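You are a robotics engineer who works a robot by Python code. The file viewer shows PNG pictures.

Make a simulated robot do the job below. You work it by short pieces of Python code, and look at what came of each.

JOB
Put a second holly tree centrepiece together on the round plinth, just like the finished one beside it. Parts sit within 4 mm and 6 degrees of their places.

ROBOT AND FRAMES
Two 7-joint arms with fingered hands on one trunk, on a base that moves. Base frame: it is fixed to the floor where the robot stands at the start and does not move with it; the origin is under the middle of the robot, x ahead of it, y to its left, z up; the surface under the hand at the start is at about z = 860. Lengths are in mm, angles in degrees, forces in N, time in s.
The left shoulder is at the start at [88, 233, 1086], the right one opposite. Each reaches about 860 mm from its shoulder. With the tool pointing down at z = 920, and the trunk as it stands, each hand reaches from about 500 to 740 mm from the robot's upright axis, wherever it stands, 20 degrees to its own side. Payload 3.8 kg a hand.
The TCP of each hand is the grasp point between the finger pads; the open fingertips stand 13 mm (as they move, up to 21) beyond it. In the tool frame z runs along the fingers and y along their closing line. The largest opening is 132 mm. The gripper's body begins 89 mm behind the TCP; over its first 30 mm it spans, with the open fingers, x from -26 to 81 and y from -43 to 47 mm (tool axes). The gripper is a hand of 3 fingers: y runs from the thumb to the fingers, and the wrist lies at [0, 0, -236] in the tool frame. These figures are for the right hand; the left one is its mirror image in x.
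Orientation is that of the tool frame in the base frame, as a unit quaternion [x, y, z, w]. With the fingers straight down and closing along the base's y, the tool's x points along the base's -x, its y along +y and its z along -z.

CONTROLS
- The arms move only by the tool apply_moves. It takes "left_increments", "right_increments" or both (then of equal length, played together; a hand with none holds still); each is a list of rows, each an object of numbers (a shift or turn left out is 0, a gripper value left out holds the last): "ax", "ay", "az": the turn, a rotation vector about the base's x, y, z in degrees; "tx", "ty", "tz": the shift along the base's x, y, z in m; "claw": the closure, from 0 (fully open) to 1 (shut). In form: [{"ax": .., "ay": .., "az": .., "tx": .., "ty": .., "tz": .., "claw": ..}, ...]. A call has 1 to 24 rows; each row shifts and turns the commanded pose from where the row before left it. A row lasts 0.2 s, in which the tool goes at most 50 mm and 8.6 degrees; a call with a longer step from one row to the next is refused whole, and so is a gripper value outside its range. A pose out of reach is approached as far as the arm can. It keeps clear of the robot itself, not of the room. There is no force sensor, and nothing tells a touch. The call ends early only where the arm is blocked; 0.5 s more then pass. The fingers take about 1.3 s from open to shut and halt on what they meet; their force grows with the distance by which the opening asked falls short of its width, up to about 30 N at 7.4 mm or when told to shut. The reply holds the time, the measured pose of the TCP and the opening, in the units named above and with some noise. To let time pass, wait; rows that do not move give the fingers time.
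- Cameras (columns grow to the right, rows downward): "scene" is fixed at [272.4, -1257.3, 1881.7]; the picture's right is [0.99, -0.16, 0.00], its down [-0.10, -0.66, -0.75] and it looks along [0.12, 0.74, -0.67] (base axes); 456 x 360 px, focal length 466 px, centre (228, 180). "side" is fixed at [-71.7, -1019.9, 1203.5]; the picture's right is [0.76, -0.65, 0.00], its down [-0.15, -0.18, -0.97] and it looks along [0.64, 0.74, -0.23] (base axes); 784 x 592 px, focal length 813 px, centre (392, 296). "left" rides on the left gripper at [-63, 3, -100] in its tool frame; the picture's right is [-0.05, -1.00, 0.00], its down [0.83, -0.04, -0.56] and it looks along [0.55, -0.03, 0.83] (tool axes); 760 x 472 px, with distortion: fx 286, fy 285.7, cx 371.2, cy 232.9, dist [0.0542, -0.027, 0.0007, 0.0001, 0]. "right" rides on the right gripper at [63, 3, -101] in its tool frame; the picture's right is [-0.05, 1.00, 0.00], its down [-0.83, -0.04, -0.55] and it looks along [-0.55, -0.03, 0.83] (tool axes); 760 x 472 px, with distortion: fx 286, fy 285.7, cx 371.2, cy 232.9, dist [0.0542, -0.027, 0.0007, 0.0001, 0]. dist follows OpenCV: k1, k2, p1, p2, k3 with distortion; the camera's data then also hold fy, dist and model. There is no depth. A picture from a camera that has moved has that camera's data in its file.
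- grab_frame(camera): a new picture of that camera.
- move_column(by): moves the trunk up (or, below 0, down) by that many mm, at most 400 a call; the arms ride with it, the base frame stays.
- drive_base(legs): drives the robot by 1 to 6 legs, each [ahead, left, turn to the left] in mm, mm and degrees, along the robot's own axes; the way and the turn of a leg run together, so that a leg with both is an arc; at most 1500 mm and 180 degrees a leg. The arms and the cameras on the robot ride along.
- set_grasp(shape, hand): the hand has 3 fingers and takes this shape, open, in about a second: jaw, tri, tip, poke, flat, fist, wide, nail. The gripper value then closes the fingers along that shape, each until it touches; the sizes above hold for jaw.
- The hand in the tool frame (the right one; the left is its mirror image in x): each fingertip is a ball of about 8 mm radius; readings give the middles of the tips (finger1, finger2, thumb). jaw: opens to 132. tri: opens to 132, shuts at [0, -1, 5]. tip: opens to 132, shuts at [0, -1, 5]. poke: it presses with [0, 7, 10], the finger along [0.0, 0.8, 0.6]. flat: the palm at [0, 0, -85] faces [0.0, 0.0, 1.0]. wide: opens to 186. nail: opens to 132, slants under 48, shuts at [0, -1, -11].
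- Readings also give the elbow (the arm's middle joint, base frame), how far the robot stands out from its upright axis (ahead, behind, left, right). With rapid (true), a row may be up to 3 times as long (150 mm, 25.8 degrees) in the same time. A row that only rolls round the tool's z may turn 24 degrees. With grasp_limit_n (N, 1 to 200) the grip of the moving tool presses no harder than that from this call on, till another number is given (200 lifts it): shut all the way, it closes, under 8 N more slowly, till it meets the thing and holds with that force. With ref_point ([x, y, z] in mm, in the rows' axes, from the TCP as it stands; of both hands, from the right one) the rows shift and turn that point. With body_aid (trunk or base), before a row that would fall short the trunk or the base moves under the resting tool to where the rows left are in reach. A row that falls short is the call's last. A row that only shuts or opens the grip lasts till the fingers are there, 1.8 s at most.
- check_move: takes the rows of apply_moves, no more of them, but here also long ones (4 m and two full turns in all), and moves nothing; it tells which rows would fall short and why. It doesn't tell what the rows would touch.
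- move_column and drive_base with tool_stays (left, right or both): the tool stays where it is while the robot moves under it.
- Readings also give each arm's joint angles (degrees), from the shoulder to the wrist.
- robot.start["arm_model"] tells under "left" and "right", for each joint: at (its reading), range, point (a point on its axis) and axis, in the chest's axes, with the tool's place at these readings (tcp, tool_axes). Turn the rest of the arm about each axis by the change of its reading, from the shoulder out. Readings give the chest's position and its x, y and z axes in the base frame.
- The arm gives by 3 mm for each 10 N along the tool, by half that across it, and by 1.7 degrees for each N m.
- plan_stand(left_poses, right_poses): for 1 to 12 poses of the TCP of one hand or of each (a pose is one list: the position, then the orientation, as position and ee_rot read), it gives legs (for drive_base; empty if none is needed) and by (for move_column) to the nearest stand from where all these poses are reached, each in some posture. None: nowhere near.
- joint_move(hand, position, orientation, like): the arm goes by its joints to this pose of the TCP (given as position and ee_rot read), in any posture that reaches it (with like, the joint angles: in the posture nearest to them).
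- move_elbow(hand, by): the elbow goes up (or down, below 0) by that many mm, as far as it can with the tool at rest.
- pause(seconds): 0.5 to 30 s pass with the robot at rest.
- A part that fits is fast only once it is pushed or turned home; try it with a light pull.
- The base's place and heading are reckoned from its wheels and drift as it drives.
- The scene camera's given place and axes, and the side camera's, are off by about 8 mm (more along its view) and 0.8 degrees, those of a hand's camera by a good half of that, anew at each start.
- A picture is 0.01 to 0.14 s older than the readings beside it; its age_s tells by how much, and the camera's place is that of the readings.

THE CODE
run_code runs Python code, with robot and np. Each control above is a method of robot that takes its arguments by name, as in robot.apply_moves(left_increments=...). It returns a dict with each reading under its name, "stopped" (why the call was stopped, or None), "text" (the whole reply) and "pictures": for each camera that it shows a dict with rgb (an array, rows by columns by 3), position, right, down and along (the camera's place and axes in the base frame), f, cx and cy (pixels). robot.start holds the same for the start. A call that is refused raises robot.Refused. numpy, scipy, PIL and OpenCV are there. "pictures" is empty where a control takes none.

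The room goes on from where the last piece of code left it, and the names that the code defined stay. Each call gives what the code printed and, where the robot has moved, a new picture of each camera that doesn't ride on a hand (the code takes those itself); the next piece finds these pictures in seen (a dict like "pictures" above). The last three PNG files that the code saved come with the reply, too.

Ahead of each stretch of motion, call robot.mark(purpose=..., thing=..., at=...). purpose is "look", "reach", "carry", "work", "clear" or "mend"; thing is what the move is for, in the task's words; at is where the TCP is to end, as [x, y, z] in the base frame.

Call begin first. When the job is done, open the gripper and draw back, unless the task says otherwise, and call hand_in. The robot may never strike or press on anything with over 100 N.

Request:
begin()

```text
The code runs in /workdir/runs/start0.
clock: 0.0
left_position: [431.5, -81.7, 986.6]
left_ee_rot: [0.0, 1.0, 0.001, 0.0]
left_grip_width: 131.9
left_shape: jaw
left_fingertips: [[-12.4, 74.0, 4.7], [11.6, 75.0, 5.3], [-0.2, -75.9, 4.2]]
left_joint angles: [126.5, 28.1, -64.0, 88.2, -79.0, 102.4, 0.1]
left_elbow: [401.0, 204.5, 1155.1]
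right_position: [370.0, -471.4, 1088.0]
right_ee_rot: [0.001, 1.0, 0.0, 0.001]
right_grip_width: 131.7
right_shape: jaw
right_fingertips: [[12.4, 73.8, 5.0], [-12.1, 73.5, 5.4], [-0.1, -75.8, 3.7]]
right_joint angles: [46.9, 142.6, -21.8, 96.7, -41.7, 89.2, 90.7]
right_elbow: [71.9, -456.5, 1306.4]
trunk travel left (down, up): [-375.0, 107.0]
robot x, y, heading: [2.2, 3.3, 0.1]
stands out: [519.0, 280.0, 300.0, 558.0]
chest position: [41.6, -0.1, 1074.9]
chest axes: [[0.8929, 0.0, -0.4503], [0.0, 1.0, 0.0], [0.4503, 0.0, 0.8929]]
at 0 s; pictures: scene, side
```

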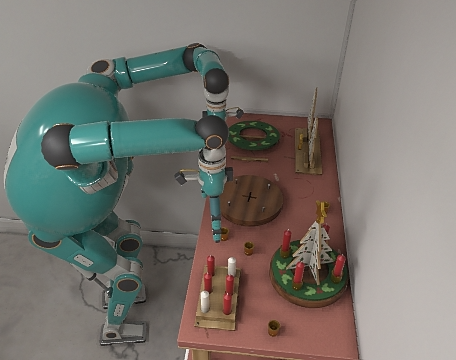

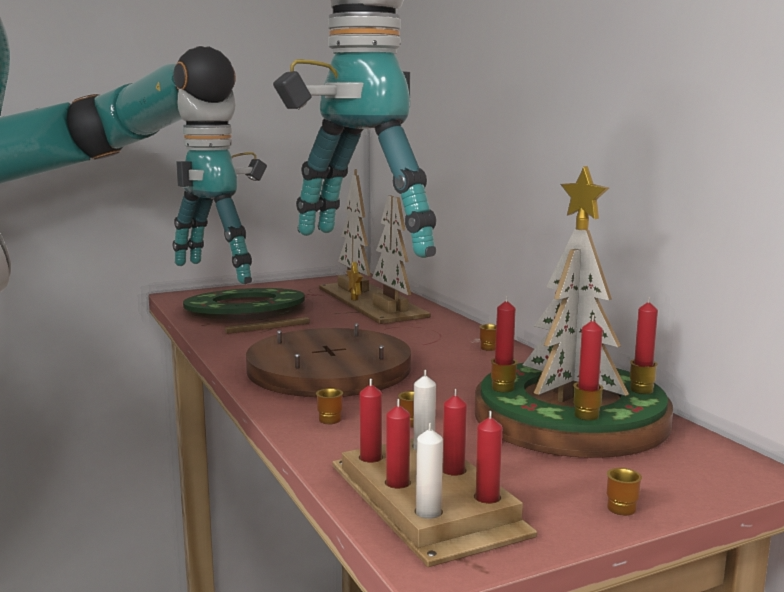

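```python
import numpy as np, cv2, json
from PIL import Image
print(robot.start.keys())
print(robot.start['arm_model'])
pics={}
for c in ['scene','side','left','right']:
    r=robot.grab_frame(camera=c)
    p=r['pictures'][c]
    pics[c]=p
    print(c,{k:v for k,v in p.items() if k!='rgb'})
def save(name,rgb,s=1,box=None):
    im=Image.fromarray(np.asarray(rgb).astype(np.uint8))
    if box: im=im.crop(box)
    if s!=1: im=im.resize((int(im.width*s),int(im.height*s)),Image.BICUBIC)
    im.save(name)
save('l.png',pics['left']['rgb'],2)
save('r.png',pics['right']['rgb'],2)
save('s.png',pics['scene']['rgb'],5,(170,70,370,360))
print(r['text'])
```

```text
dict_keys(['stopped', 'text', 'clock', 'left_position', 'left_ee_rot', 'left_grip_width', 'left_shape', 'left_fingertips', 'left_joint angles', 'left_elbow', 'right_position', 'right_ee_rot', 'right_grip_width', 'right_shape', 'right_fingertips', 'right_joint angles', 'right_elbow', 'trunk travel left (down, up)', 'robot x, y, heading', 'stands out', 'chest position', 'chest axes', 'pictures', 'arm_model'])
{'left': {'at': [126.48, 28.12, -64.02, 88.18, -79.04, 102.45, 0.08], 'range': [[-66.0, 170.0], [-23.0, 147.0], [-147.0, 147.0], [2.0, 144.0], [-164.0, 164.0], [-115.0, 115.0], [-172.0, 172.0]], 'point': [[20.0, 173.9, 0.0], [36.4, 233.3, 31.1], [112.8, 234.1, 90.4], [287.3, 207.2, 234.0], [301.4, 115.3, 270.3], [281.5, -82.3, 309.1], [306.3, -82.3, 260.0]], 'axis': [[0.0, -0.9553, -0.2955], [-0.5946, -0.2376, 0.7681], [-0.7895, -0.0086, -0.6137], [0.6013, -0.2119, -0.7704], [0.0982, 0.9765, -0.1919], [0.8929, -0.0013, 0.4503], [-0.4503, 0.0, 0.8929]], 'slides': [False, False, False, False, False, False, False], 'tcp': [387.9, -82.3, 98.1], 'tool_axes': [[-0.8929, 0.0, -0.4503], [0.0, 1.0, 0.0], [0.4503, 0.0, -0.8929]]},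 'right': {'at': [46.94, 142.63, -21.79, 96.75, -41.71, 89.17, 90.74], 'range': [[-66.0, 170.0], [-23.0, 147.0], [-147.0, 147.0], [2.0, 144.0], [-164.0, 164.0], [-115.0, 115.0], [-172.0, 172.0]], 'point': [[20.0, -173.9, 0.0], [34.9, -241.0, 6.2], [-6.1, -305.0, 66.0], [-76.4, -456.2, 220.9], [-0.3, -474.7, 282.7], [181.6, -472.3, 371.3], [206.4, -472.3, 322.3]], 'axis': [[0.0, -0.9553, 0.2955], [-0.6827, -0.2159, -0.6981], [-0.4237, -0.6614, 0.6189], [-0.2993, 0.7471, 0.5935], [0.8988, 0.012, 0.4382], [-0.0104, 0.9999, -0.0061], [0.4512, -0.0008, -0.8924]], 'slides': [False, False, False, False, False, False, False], 'tcp': [288.2, -472.5, 160.4], 'tool_axes': [[-0.8924, 0.0008, -0.4512], [0.0011, 1.0, -0.0003], [0.4512, -0.0008, -0.8924]]}}
scene {'position': array([  272.4, -1257.3,  1881.7]), 'right': array([ 0.9878, -0.1558,  0.    ]), 'down': array([-0.1038, -0.6577, -0.7461]), 'along': array([ 0.1163,  0.737 , -0.6658]), 'f': 465.7, 'cx': 228.0, 'cy': 180.0, 'age_s': 0.031}
side {'position': array([  -71.7, -1019.9,  1203.5]), 'right': array([ 0.7565, -0.654 ,  0.    ]), 'down': array([-0.1531, -0.1771, -0.9722]), 'along': array([ 0.6359,  0.7354, -0.2341]), 'f': 813.3, 'cx': 392.0, 'cy': 296.0, 'age_s': 0.038}
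left {'position': array([ 493.7,  -78.9, 1086.2]), 'right': array([ 5.270e-02, -9.986e-01, -5.000e-04]), 'down': array([-0.8296, -0.0441,  0.5566]), 'along': array([-0.5558, -0.0289, -0.8308]), 'f': 286.0, 'cx': 371.2, 'cy': 232.9, 'fy': 285.7, 'dist': array([ 0.0542, -0.027 ,  0.0007,  0.0001,  0.    ]), 'model': 'radial', 'age_s': 0.026}
right {'position': array([ 307.5, -468.9, 1188.9]), 'right': array([ 0.0536,  0.9986, -0.001 ]), 'down': array([ 0.8299, -0.044 ,  0.5561]), 'along': array([ 0.5553, -0.0307, -0.8311]), 'f': 286.0, 'cx': 371.2, 'cy': 232.9, 'fy': 285.7, 'dist': array([ 0.0542, -0.027 ,  0.0007,  0.0001,  0.    ]), 'model': 'radial', 'age_s': 0.02}
taken
at 0 s; pictures: l.png, r.png, s.png
```

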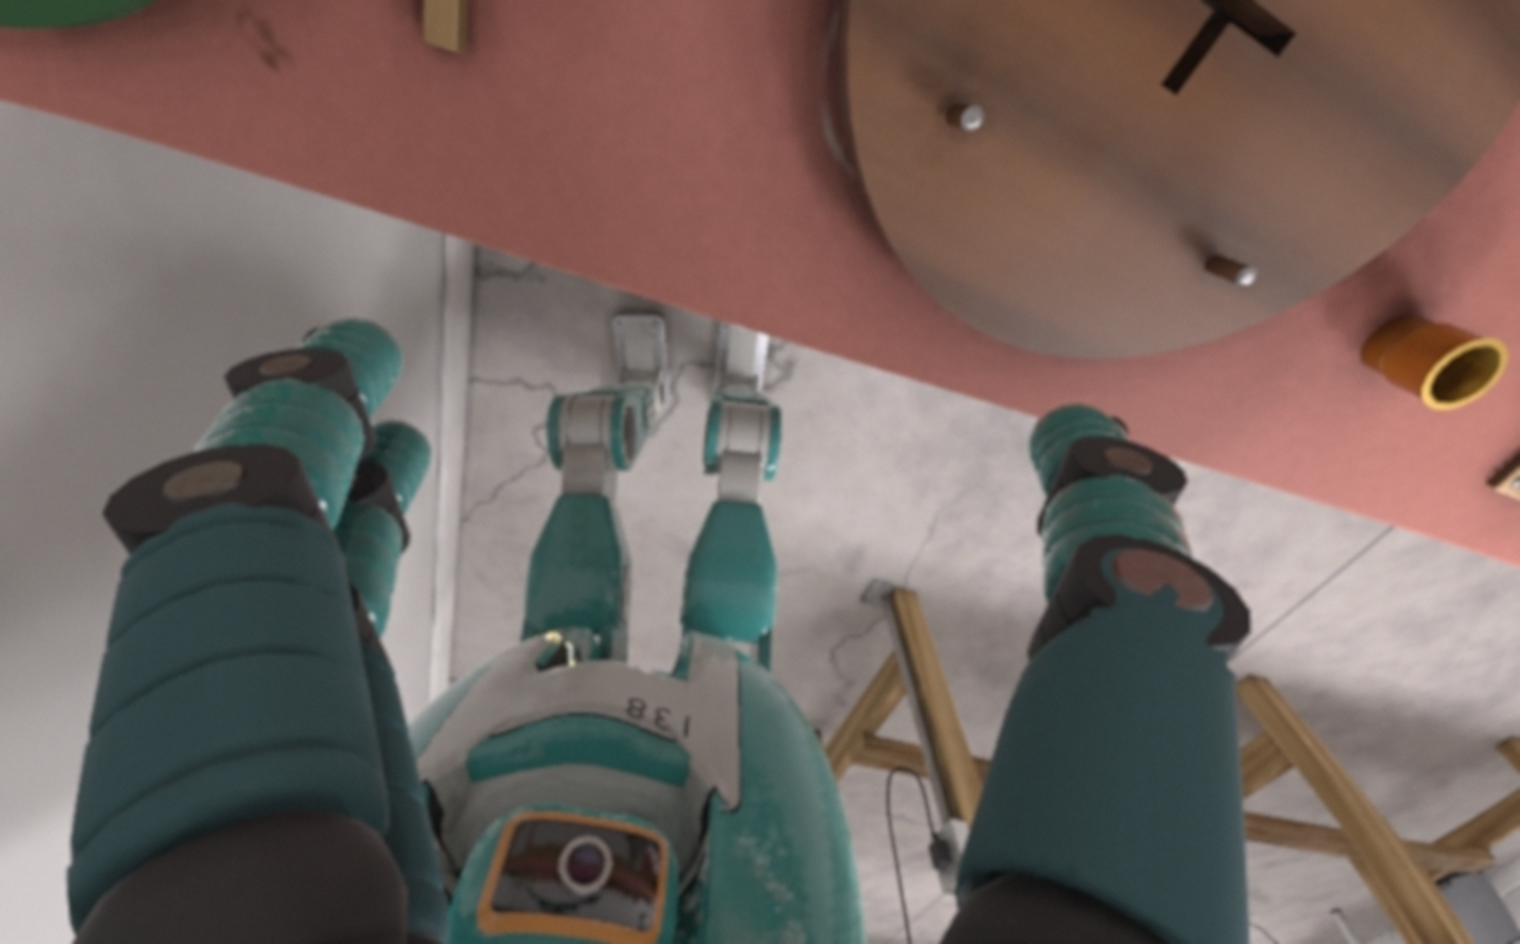

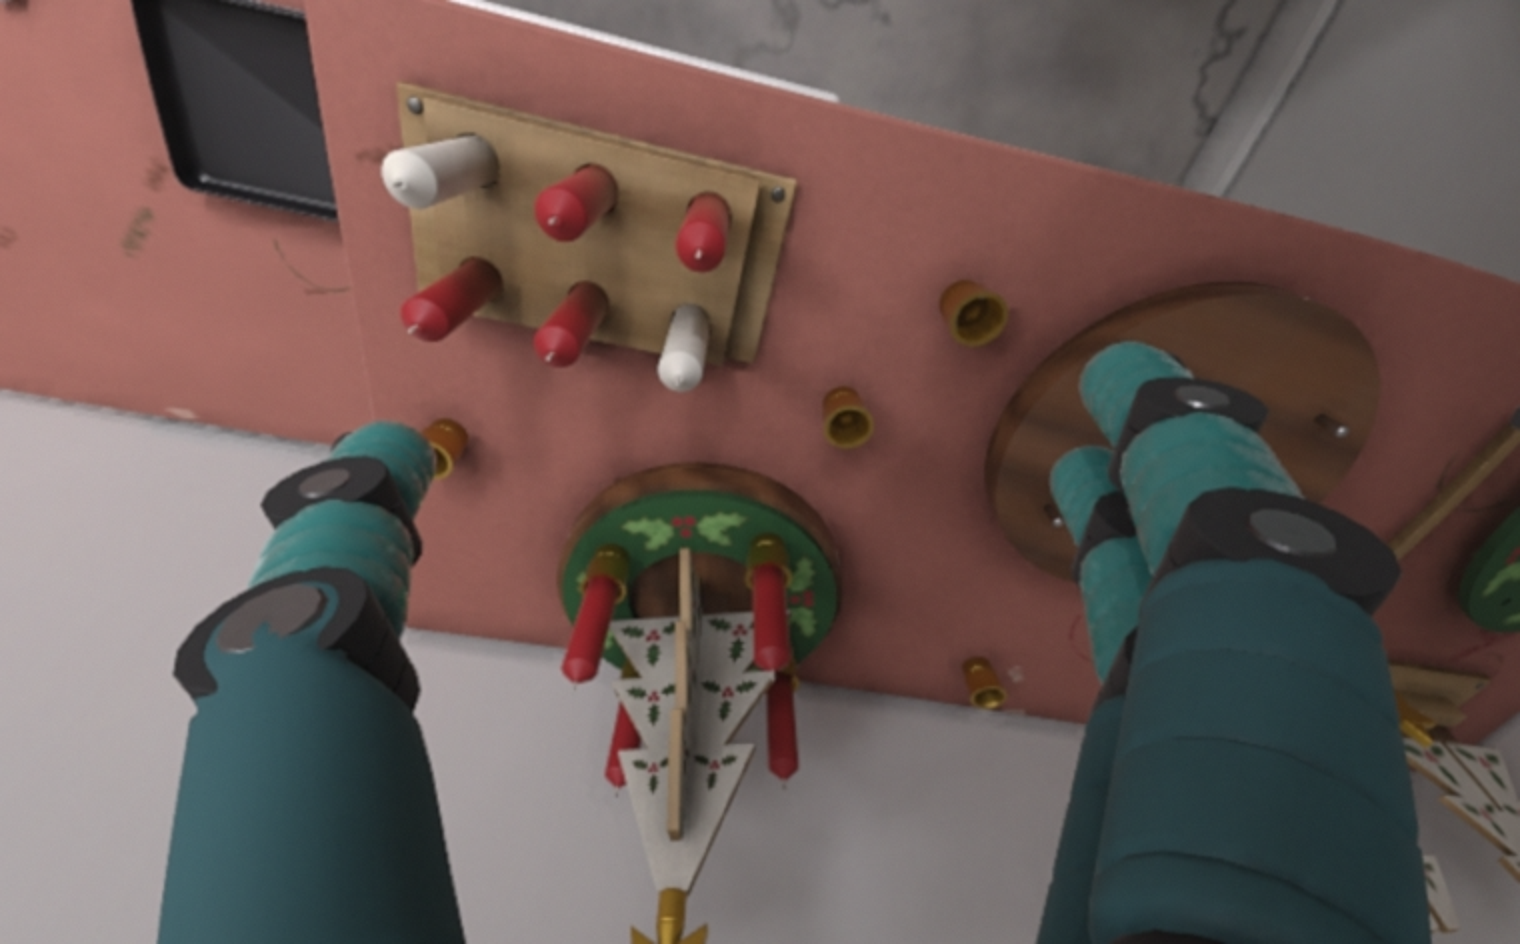

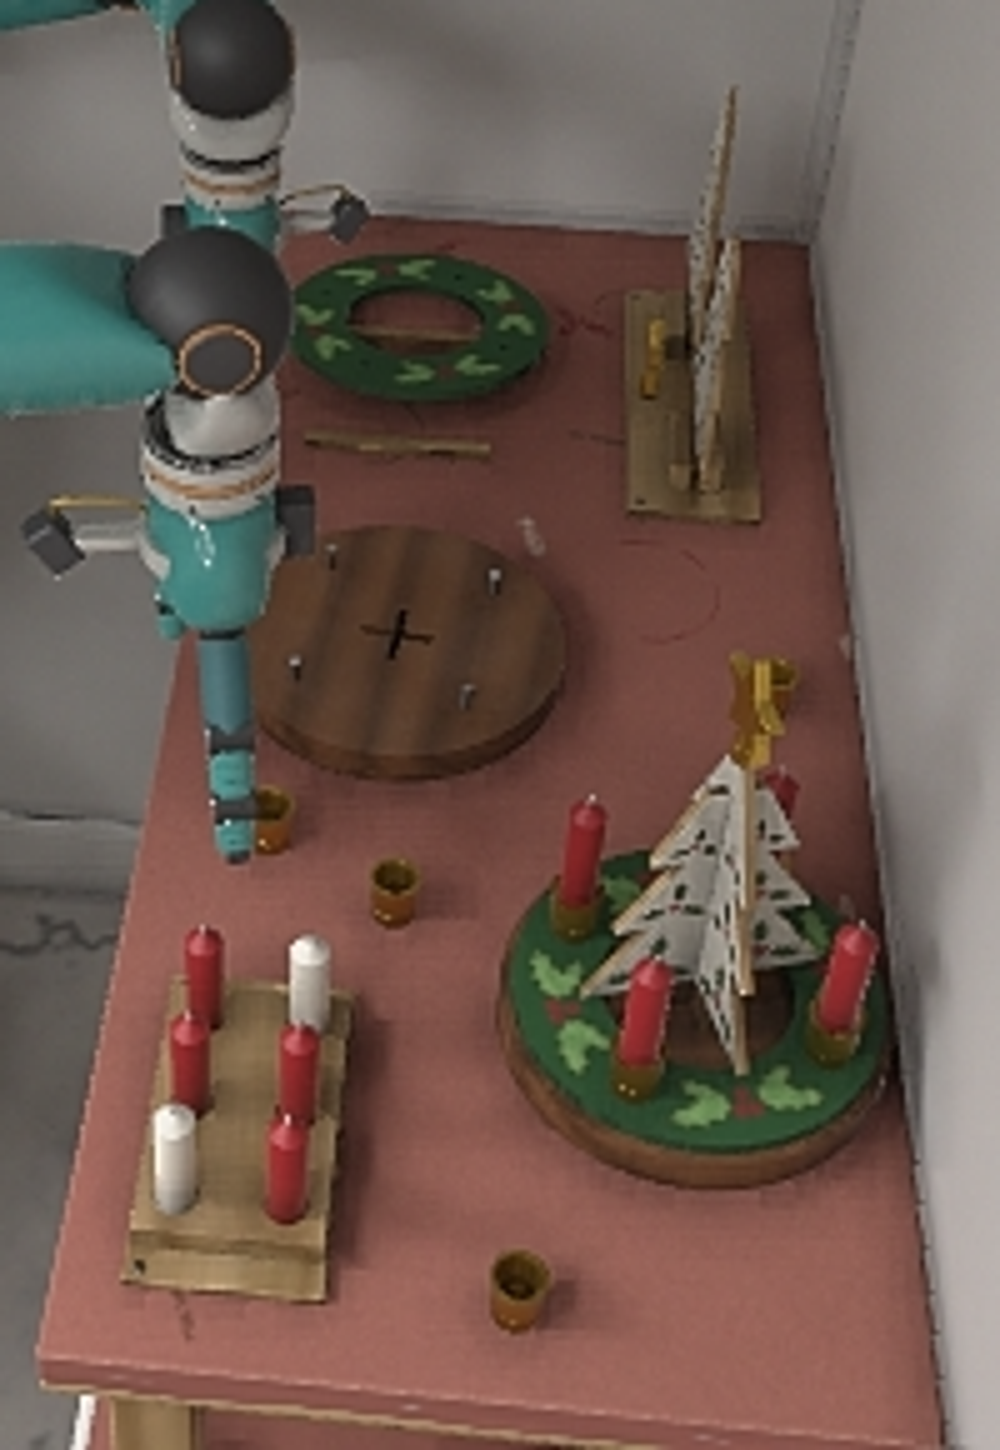

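```python
def multi(c,n=6):
    ims=[robot.grab_frame(camera=c)['pictures'][c] for i in range(n)]
    p=dict(ims[-1]); p['rgb']=np.mean([i['rgb'].astype(float) for i in ims],0)
    return p
P0={c:multi(c) for c in ['scene','side','left','right']}
save('a.png',P0['side']['rgb'],5,(160,150,460,350))
save('b.png',P0['side']['rgb'],4,(440,140,720,480))
save('c.png',P0['side']['rgb'],5,(230,310,540,570))
```

```text
at 0 s; pictures: a.png, b.png, c.png
```

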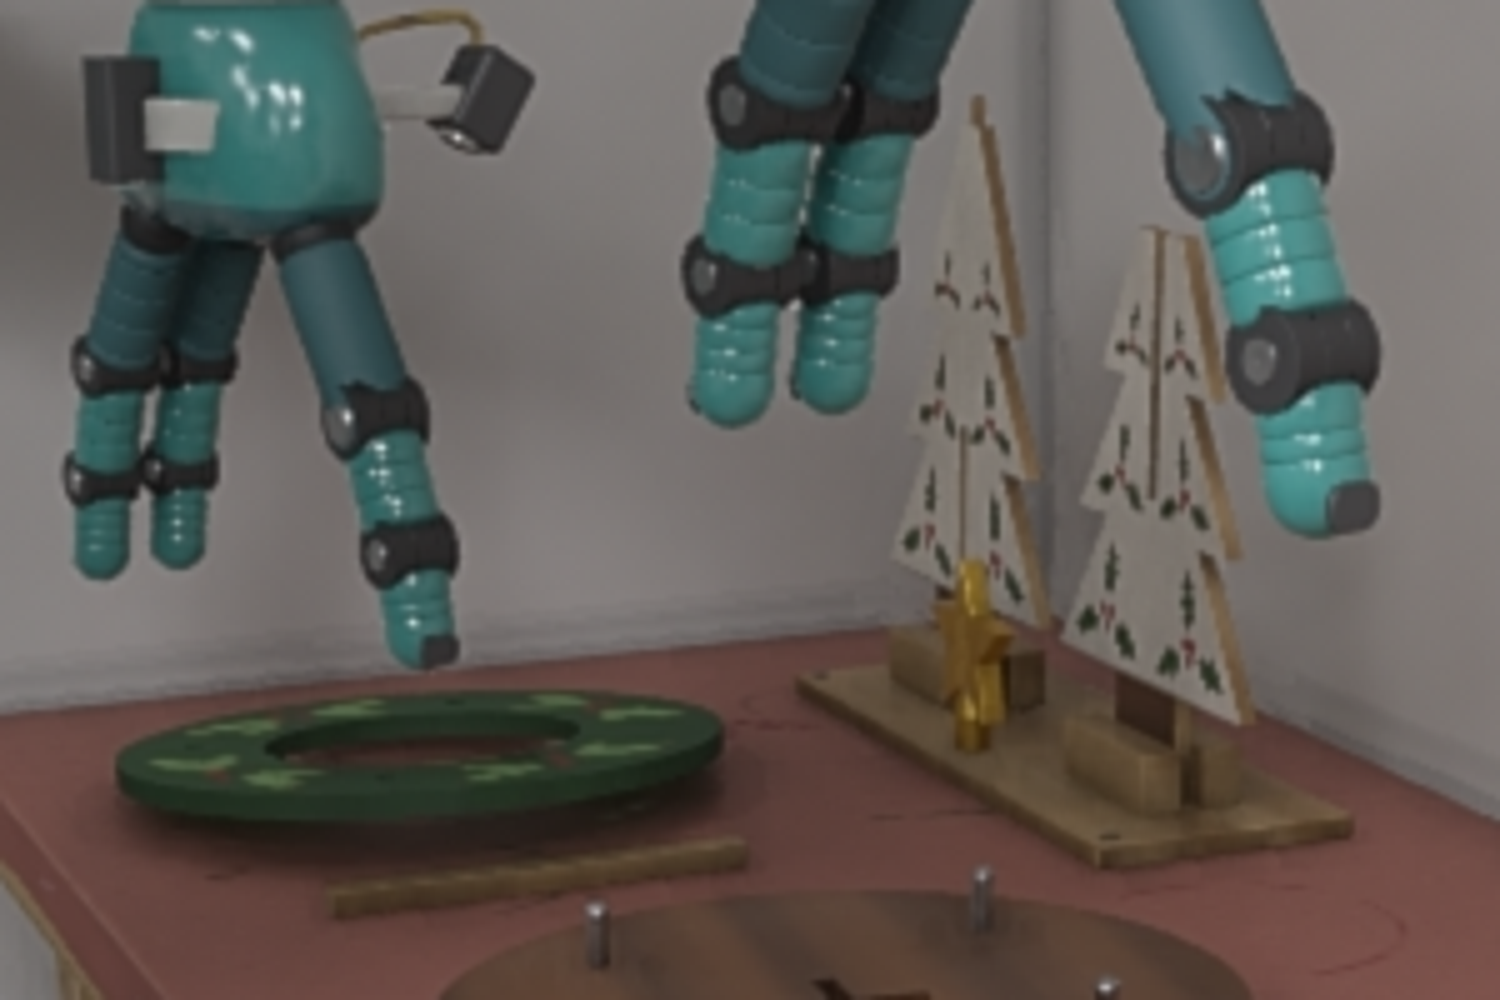

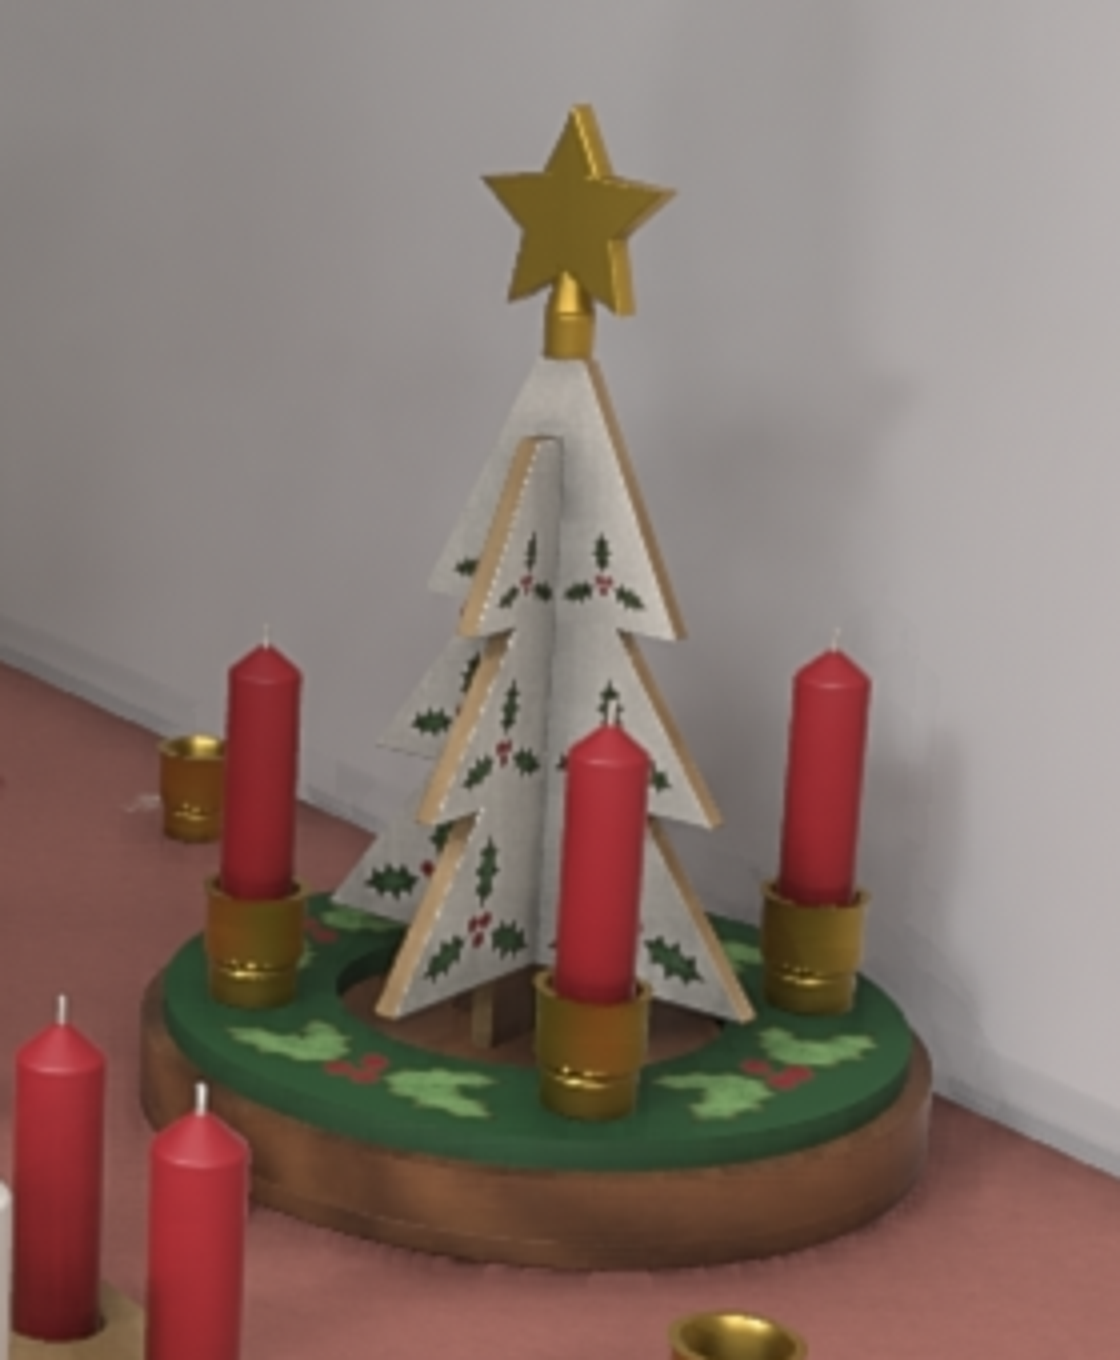

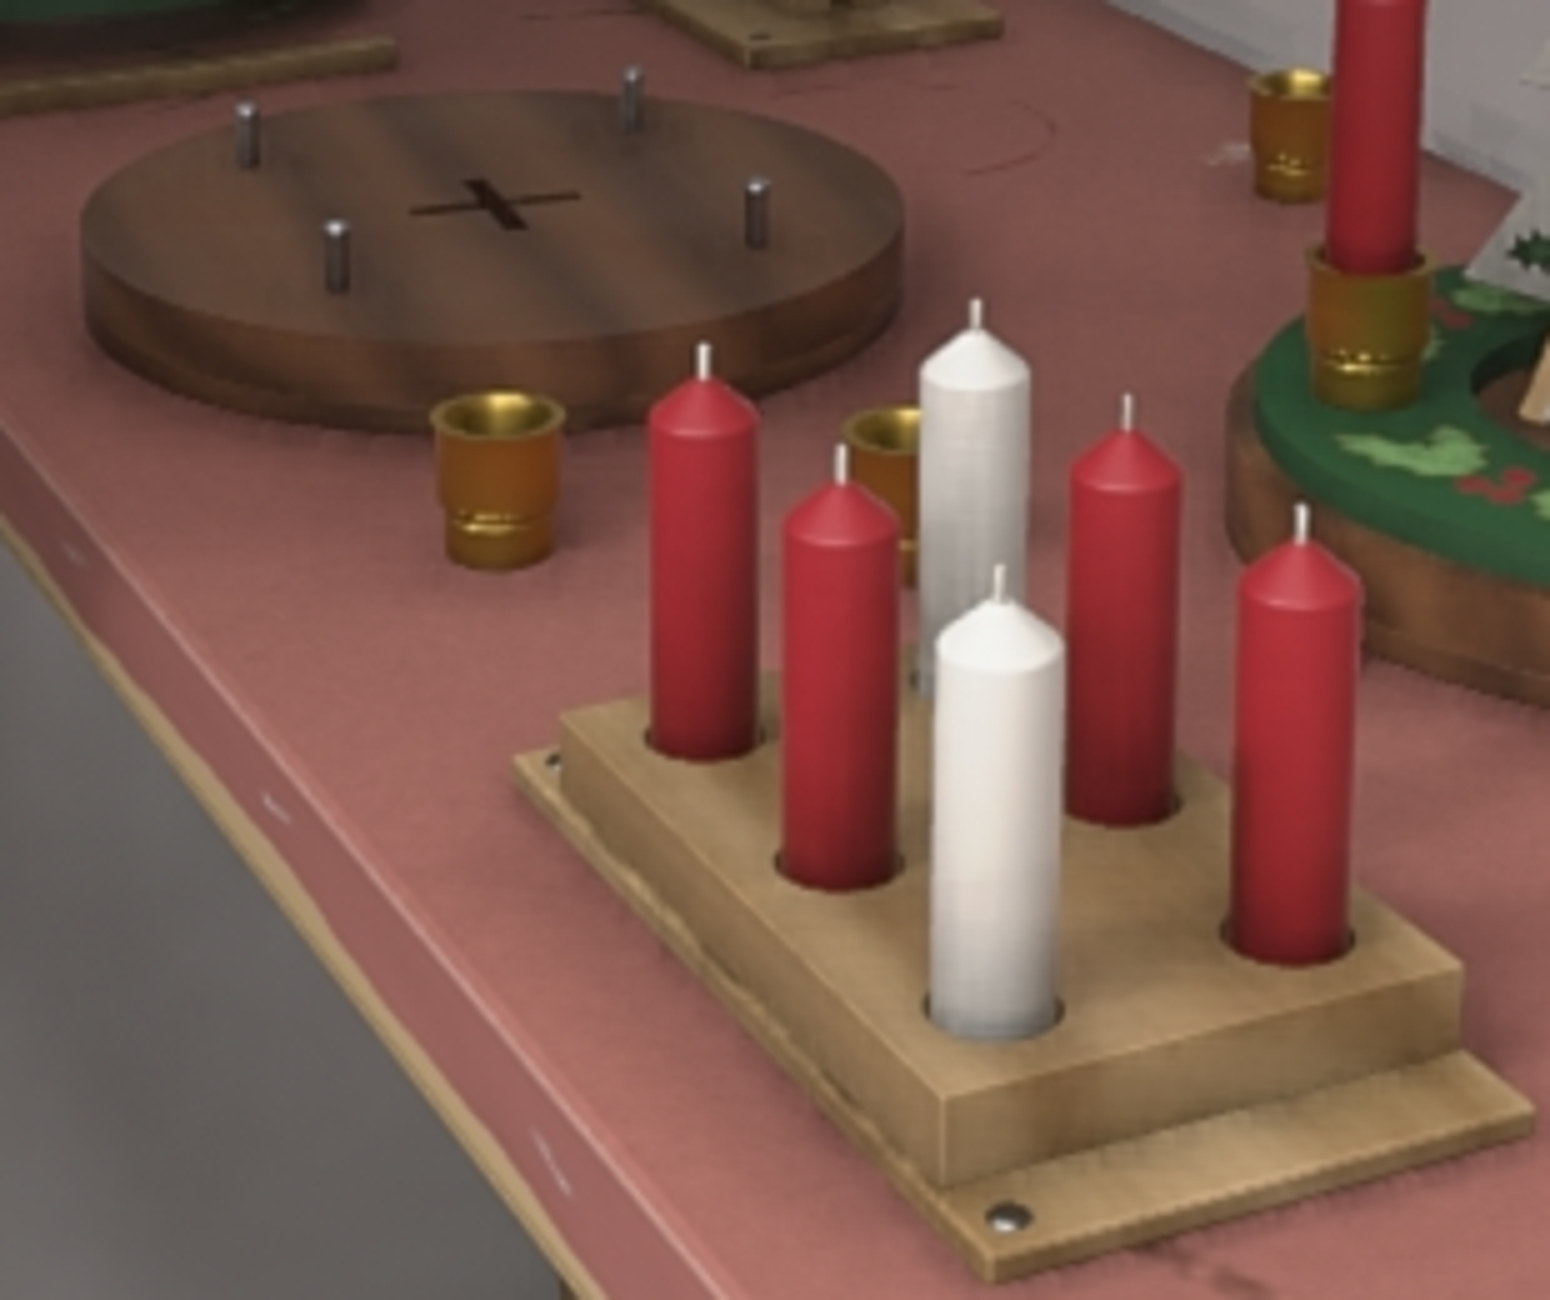

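```python
from PIL import ImageDraw
from scipy.spatial.transform import Rotation as Rot
from scipy.optimize import least_squares
def camR(p): return np.array([p['right'],p['down'],p['along']],float)
def proj(p,X):
    X=np.atleast_2d(np.asarray(X,float))
    c=(X-p['position'])@camR(p).T
    x=c[:,0]/c[:,2]; y=c[:,1]/c[:,2]
    if 'dist' in p:
        k1,k2,p1,p2,k3=p['dist']; r2=x*x+y*y
        d=1+k1*r2+k2*r2*r2+k3*r2**3
        x,y=x*d+2*p1*x*y+p2*(r2+2*x*x), y*d+p1*(r2+2*y*y)+2*p2*x*y
    return np.stack([p['f']*x+p['cx'],p.get('fy',p['f'])*y+p['cy']],1)
def ray(p,uv):
    u,v=uv
    xd=(u-p['cx'])/p['f']; yd=(v-p['cy'])/p.get('fy',p['f'])
    x,y=xd,yd
    if 'dist' in p:
        k1,k2,p1,p2,k3=p['dist']
        for i in range(40):
            r2=x*x+y*y; d=1+k1*r2+k2*r2*r2+k3*r2**3
            x,y=(xd-2*p1*x*y-p2*(r2+2*x*x))/d,(yd-p1*(r2+2*y*y)-2*p2*x*y)/d
    d=np.array([x,y,1.])@camR(p)
    return d/np.linalg.norm(d)
def onz(p,uv,z):
    d=ray(p,uv); return p['position']+d*(z-p['position'][2])/d[2]
def tri(obs):
    A=np.zeros((3,3));b=np.zeros(3)
    for p,uv in obs:
        d=ray(p,uv);M=np.eye(3)-np.outer(d,d);A+=M;b+=M@p['position']
    X=np.linalg.solve(A,b)
    return X,[np.round(proj(p,X)[0]-uv,1).tolist() for p,uv in obs]
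def zoom(p,box,s,name=None,step=10,gain=1.0,gamma=1.0,marks=None,lines=None):
    rgb=np.clip(((np.asarray(p['rgb'],float)/255)**gamma)*gain,0,1)*255
    im=Image.fromarray(rgb.astype(np.uint8)).crop(box)
    im=im.resize((im.width*s,im.height*s),Image.BICUBIC)
    d=ImageDraw.Draw(im)
    # pixel centre convention: pixel i centre is coordinate i
    T=lambda u,v:((u-box[0]+.5)*s,(v-box[1]+.5)*s)
    for u in range((box[0]//step+1)*step,box[2],step):
        x=T(u,0)[0]; d.line([x,0,x,8],fill='yellow'); d.text((x+2,8),str(u),fill='yellow')
    for v in range((box[1]//step+1)*step,box[3],step):
        y=T(0,v)[1]; d.line([0,y,8,y],fill='yellow'); d.text((10,y-5),str(v),fill='yellow')
    if marks is not None:
        for u,v in marks:
            x,y=T(u,v); d.line([x-4,y,x+4,y],fill='cyan'); d.line([x,y-4,x,y+4],fill='cyan')
    if lines is not None:
        for L in lines:
            d.line([T(u,v) for u,v in L],fill='cyan')
    if name: im.save(name)
    return im
def unz(box,s,x,y): return (x/s+box[0]-.5,y/s+box[1]-.5)
zoom(P0['scene'],(205,100,335,240),10,'a.png',gamma=.8)
zoom(P0['scene'],(180,190,360,350),8,'b.png',gamma=.8)
zoom(P0['side'],(315,160,440,330),8,'c.png',gamma=.8)
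```

```text
at 0 s; pictures: a.png, b.png, c.png
```

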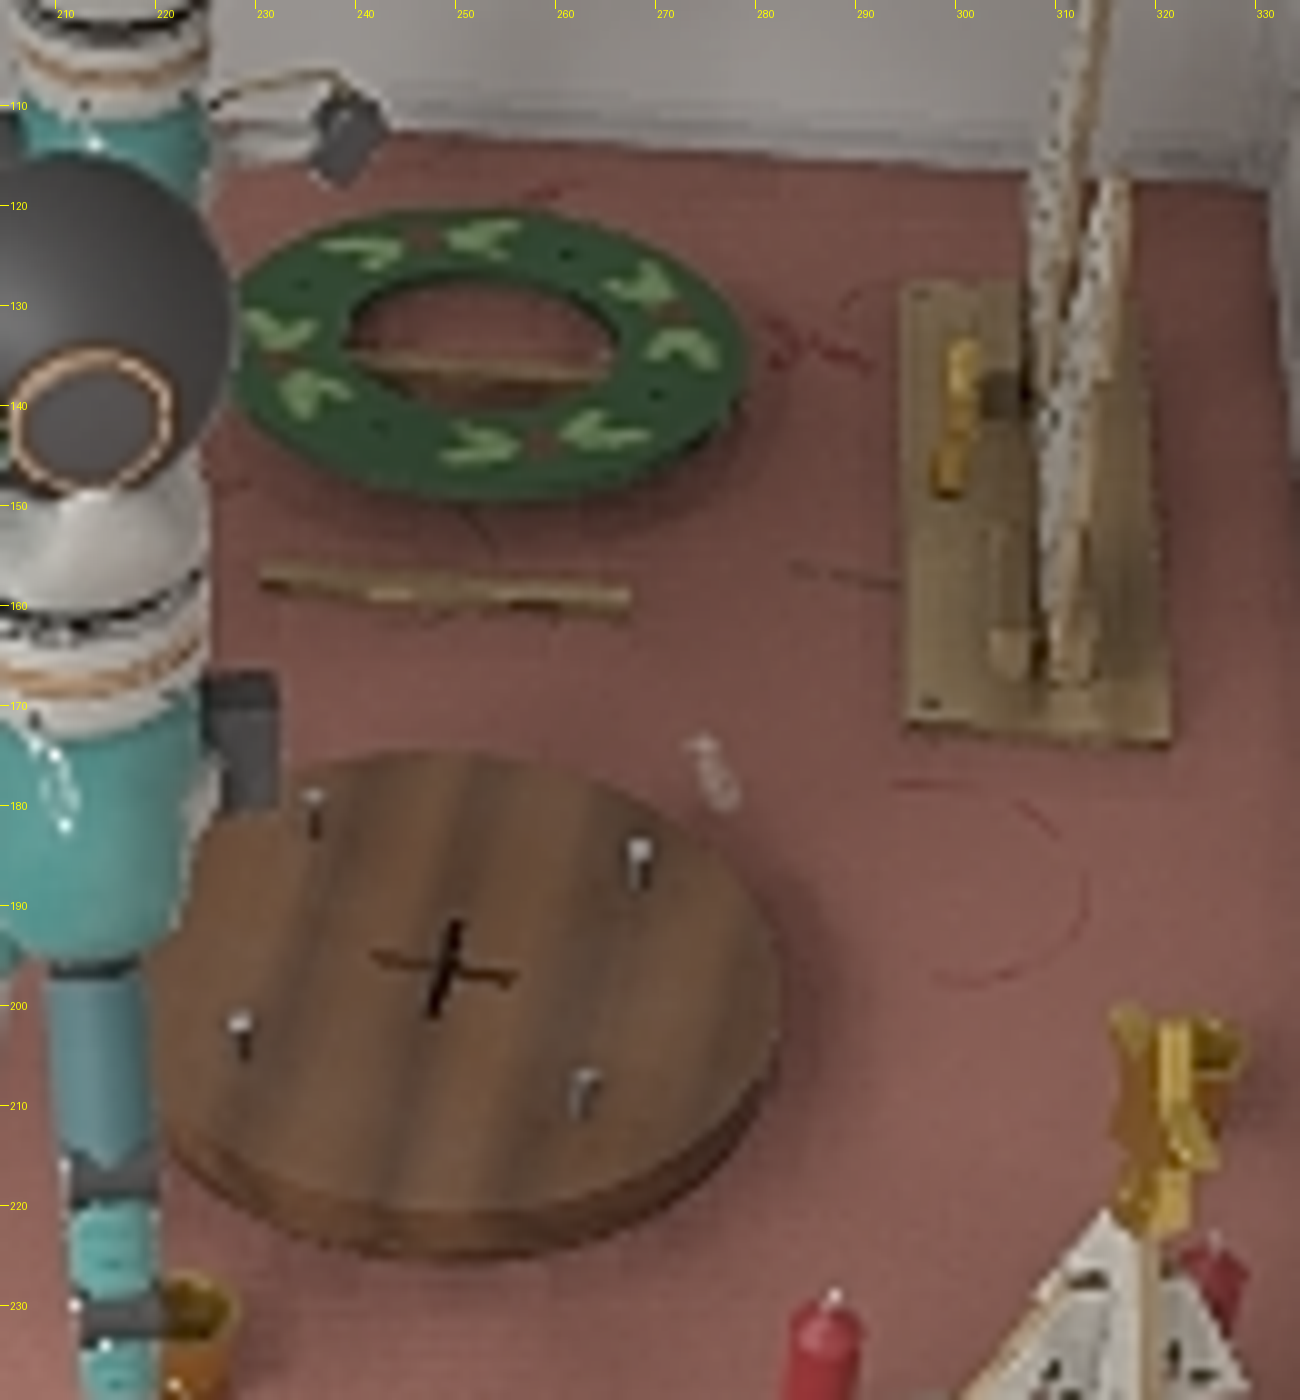

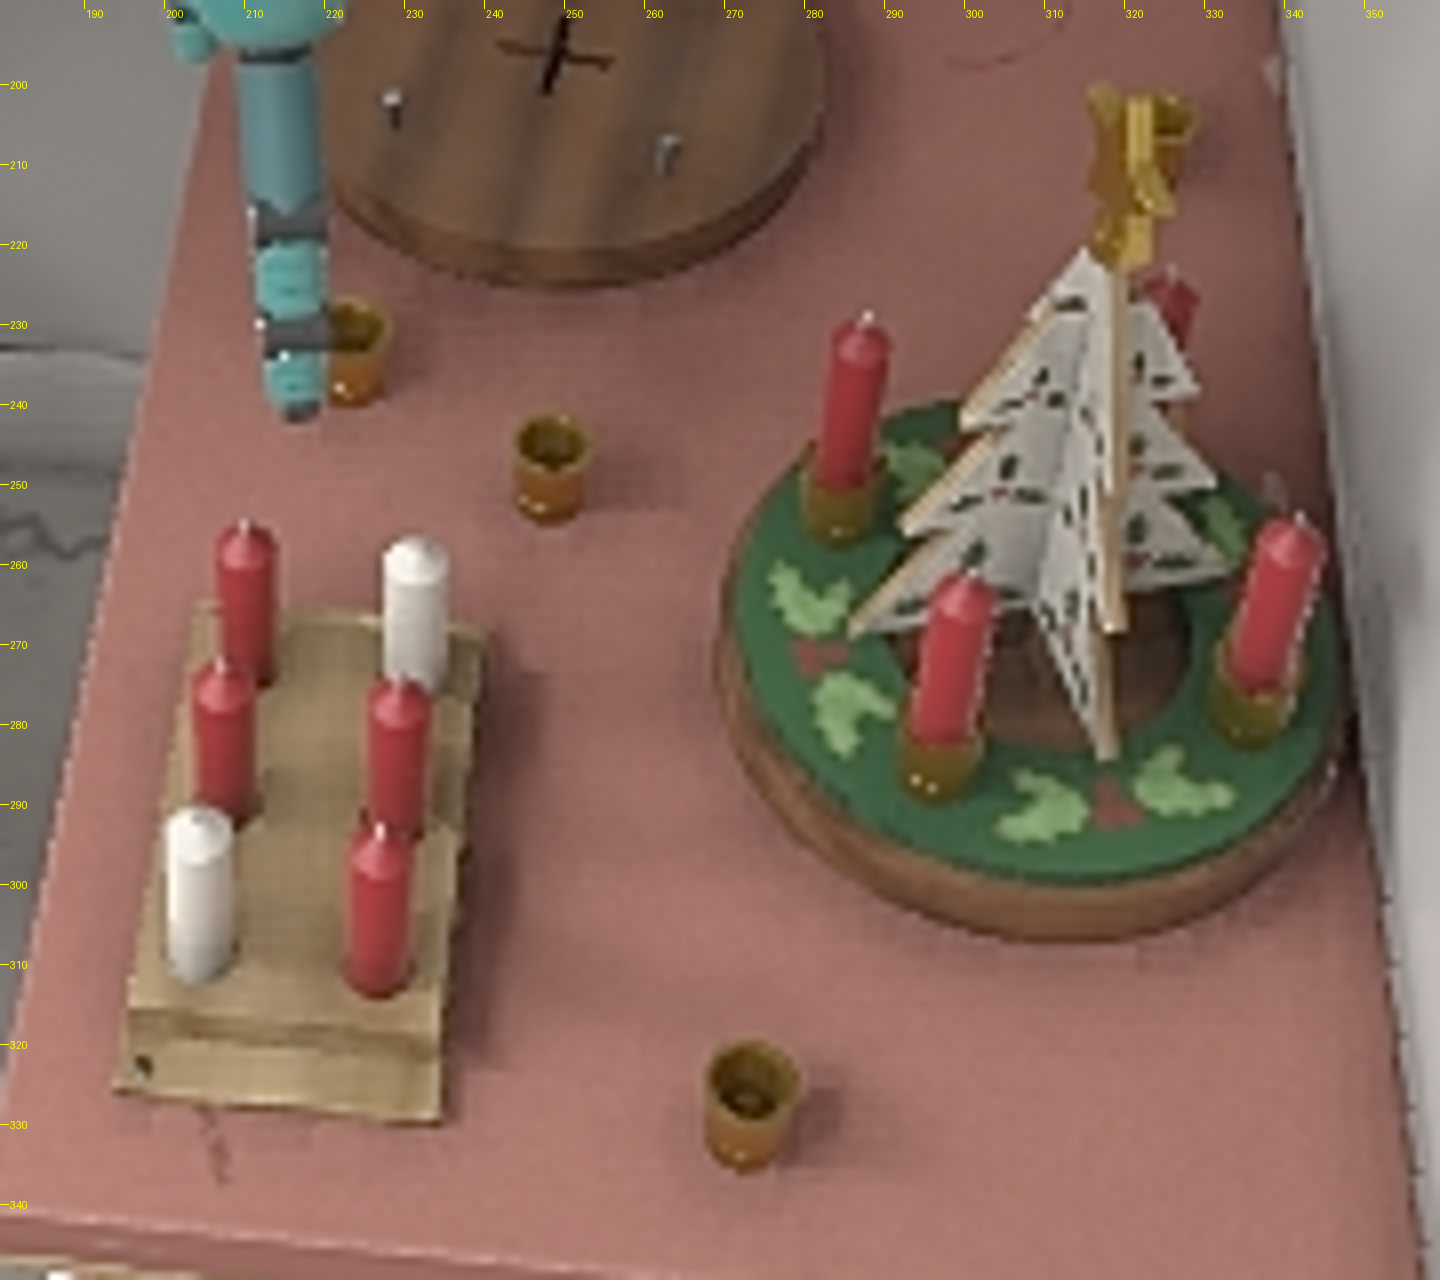

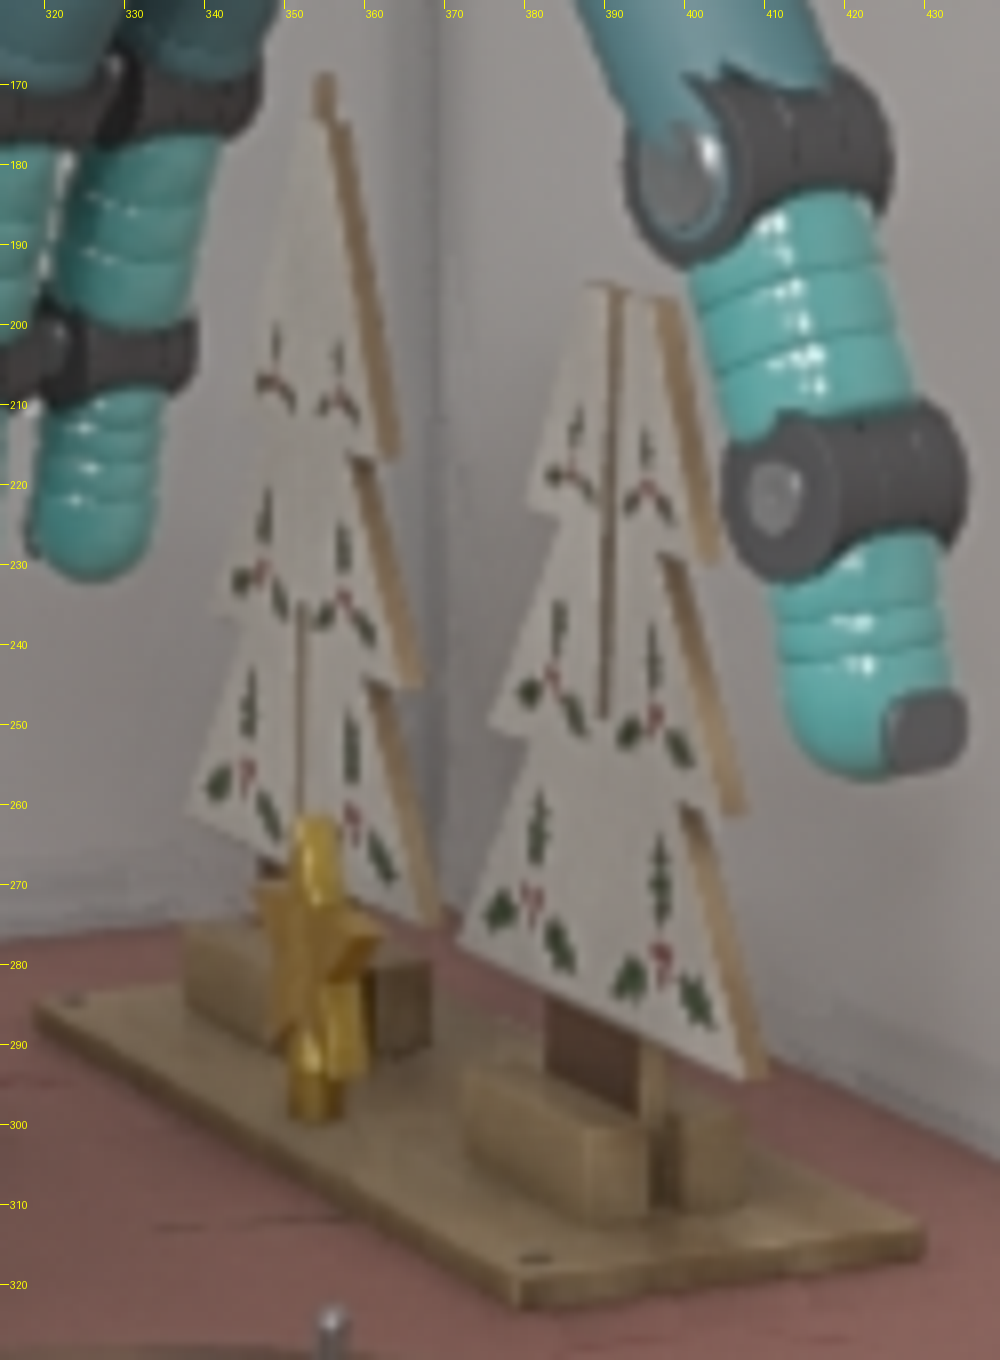

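```python
zoom(P0['right'],(180,30,420,250),6,'a.png',gamma=.8)
zoom(P0['right'],(400,120,700,370),5,'b.png',gamma=.7)
zoom(P0['left'],(400,0,760,260),4,'c.png',gamma=.8,step=20)
```

```text
at 0 s; pictures: a.png, b.png, c.png
```

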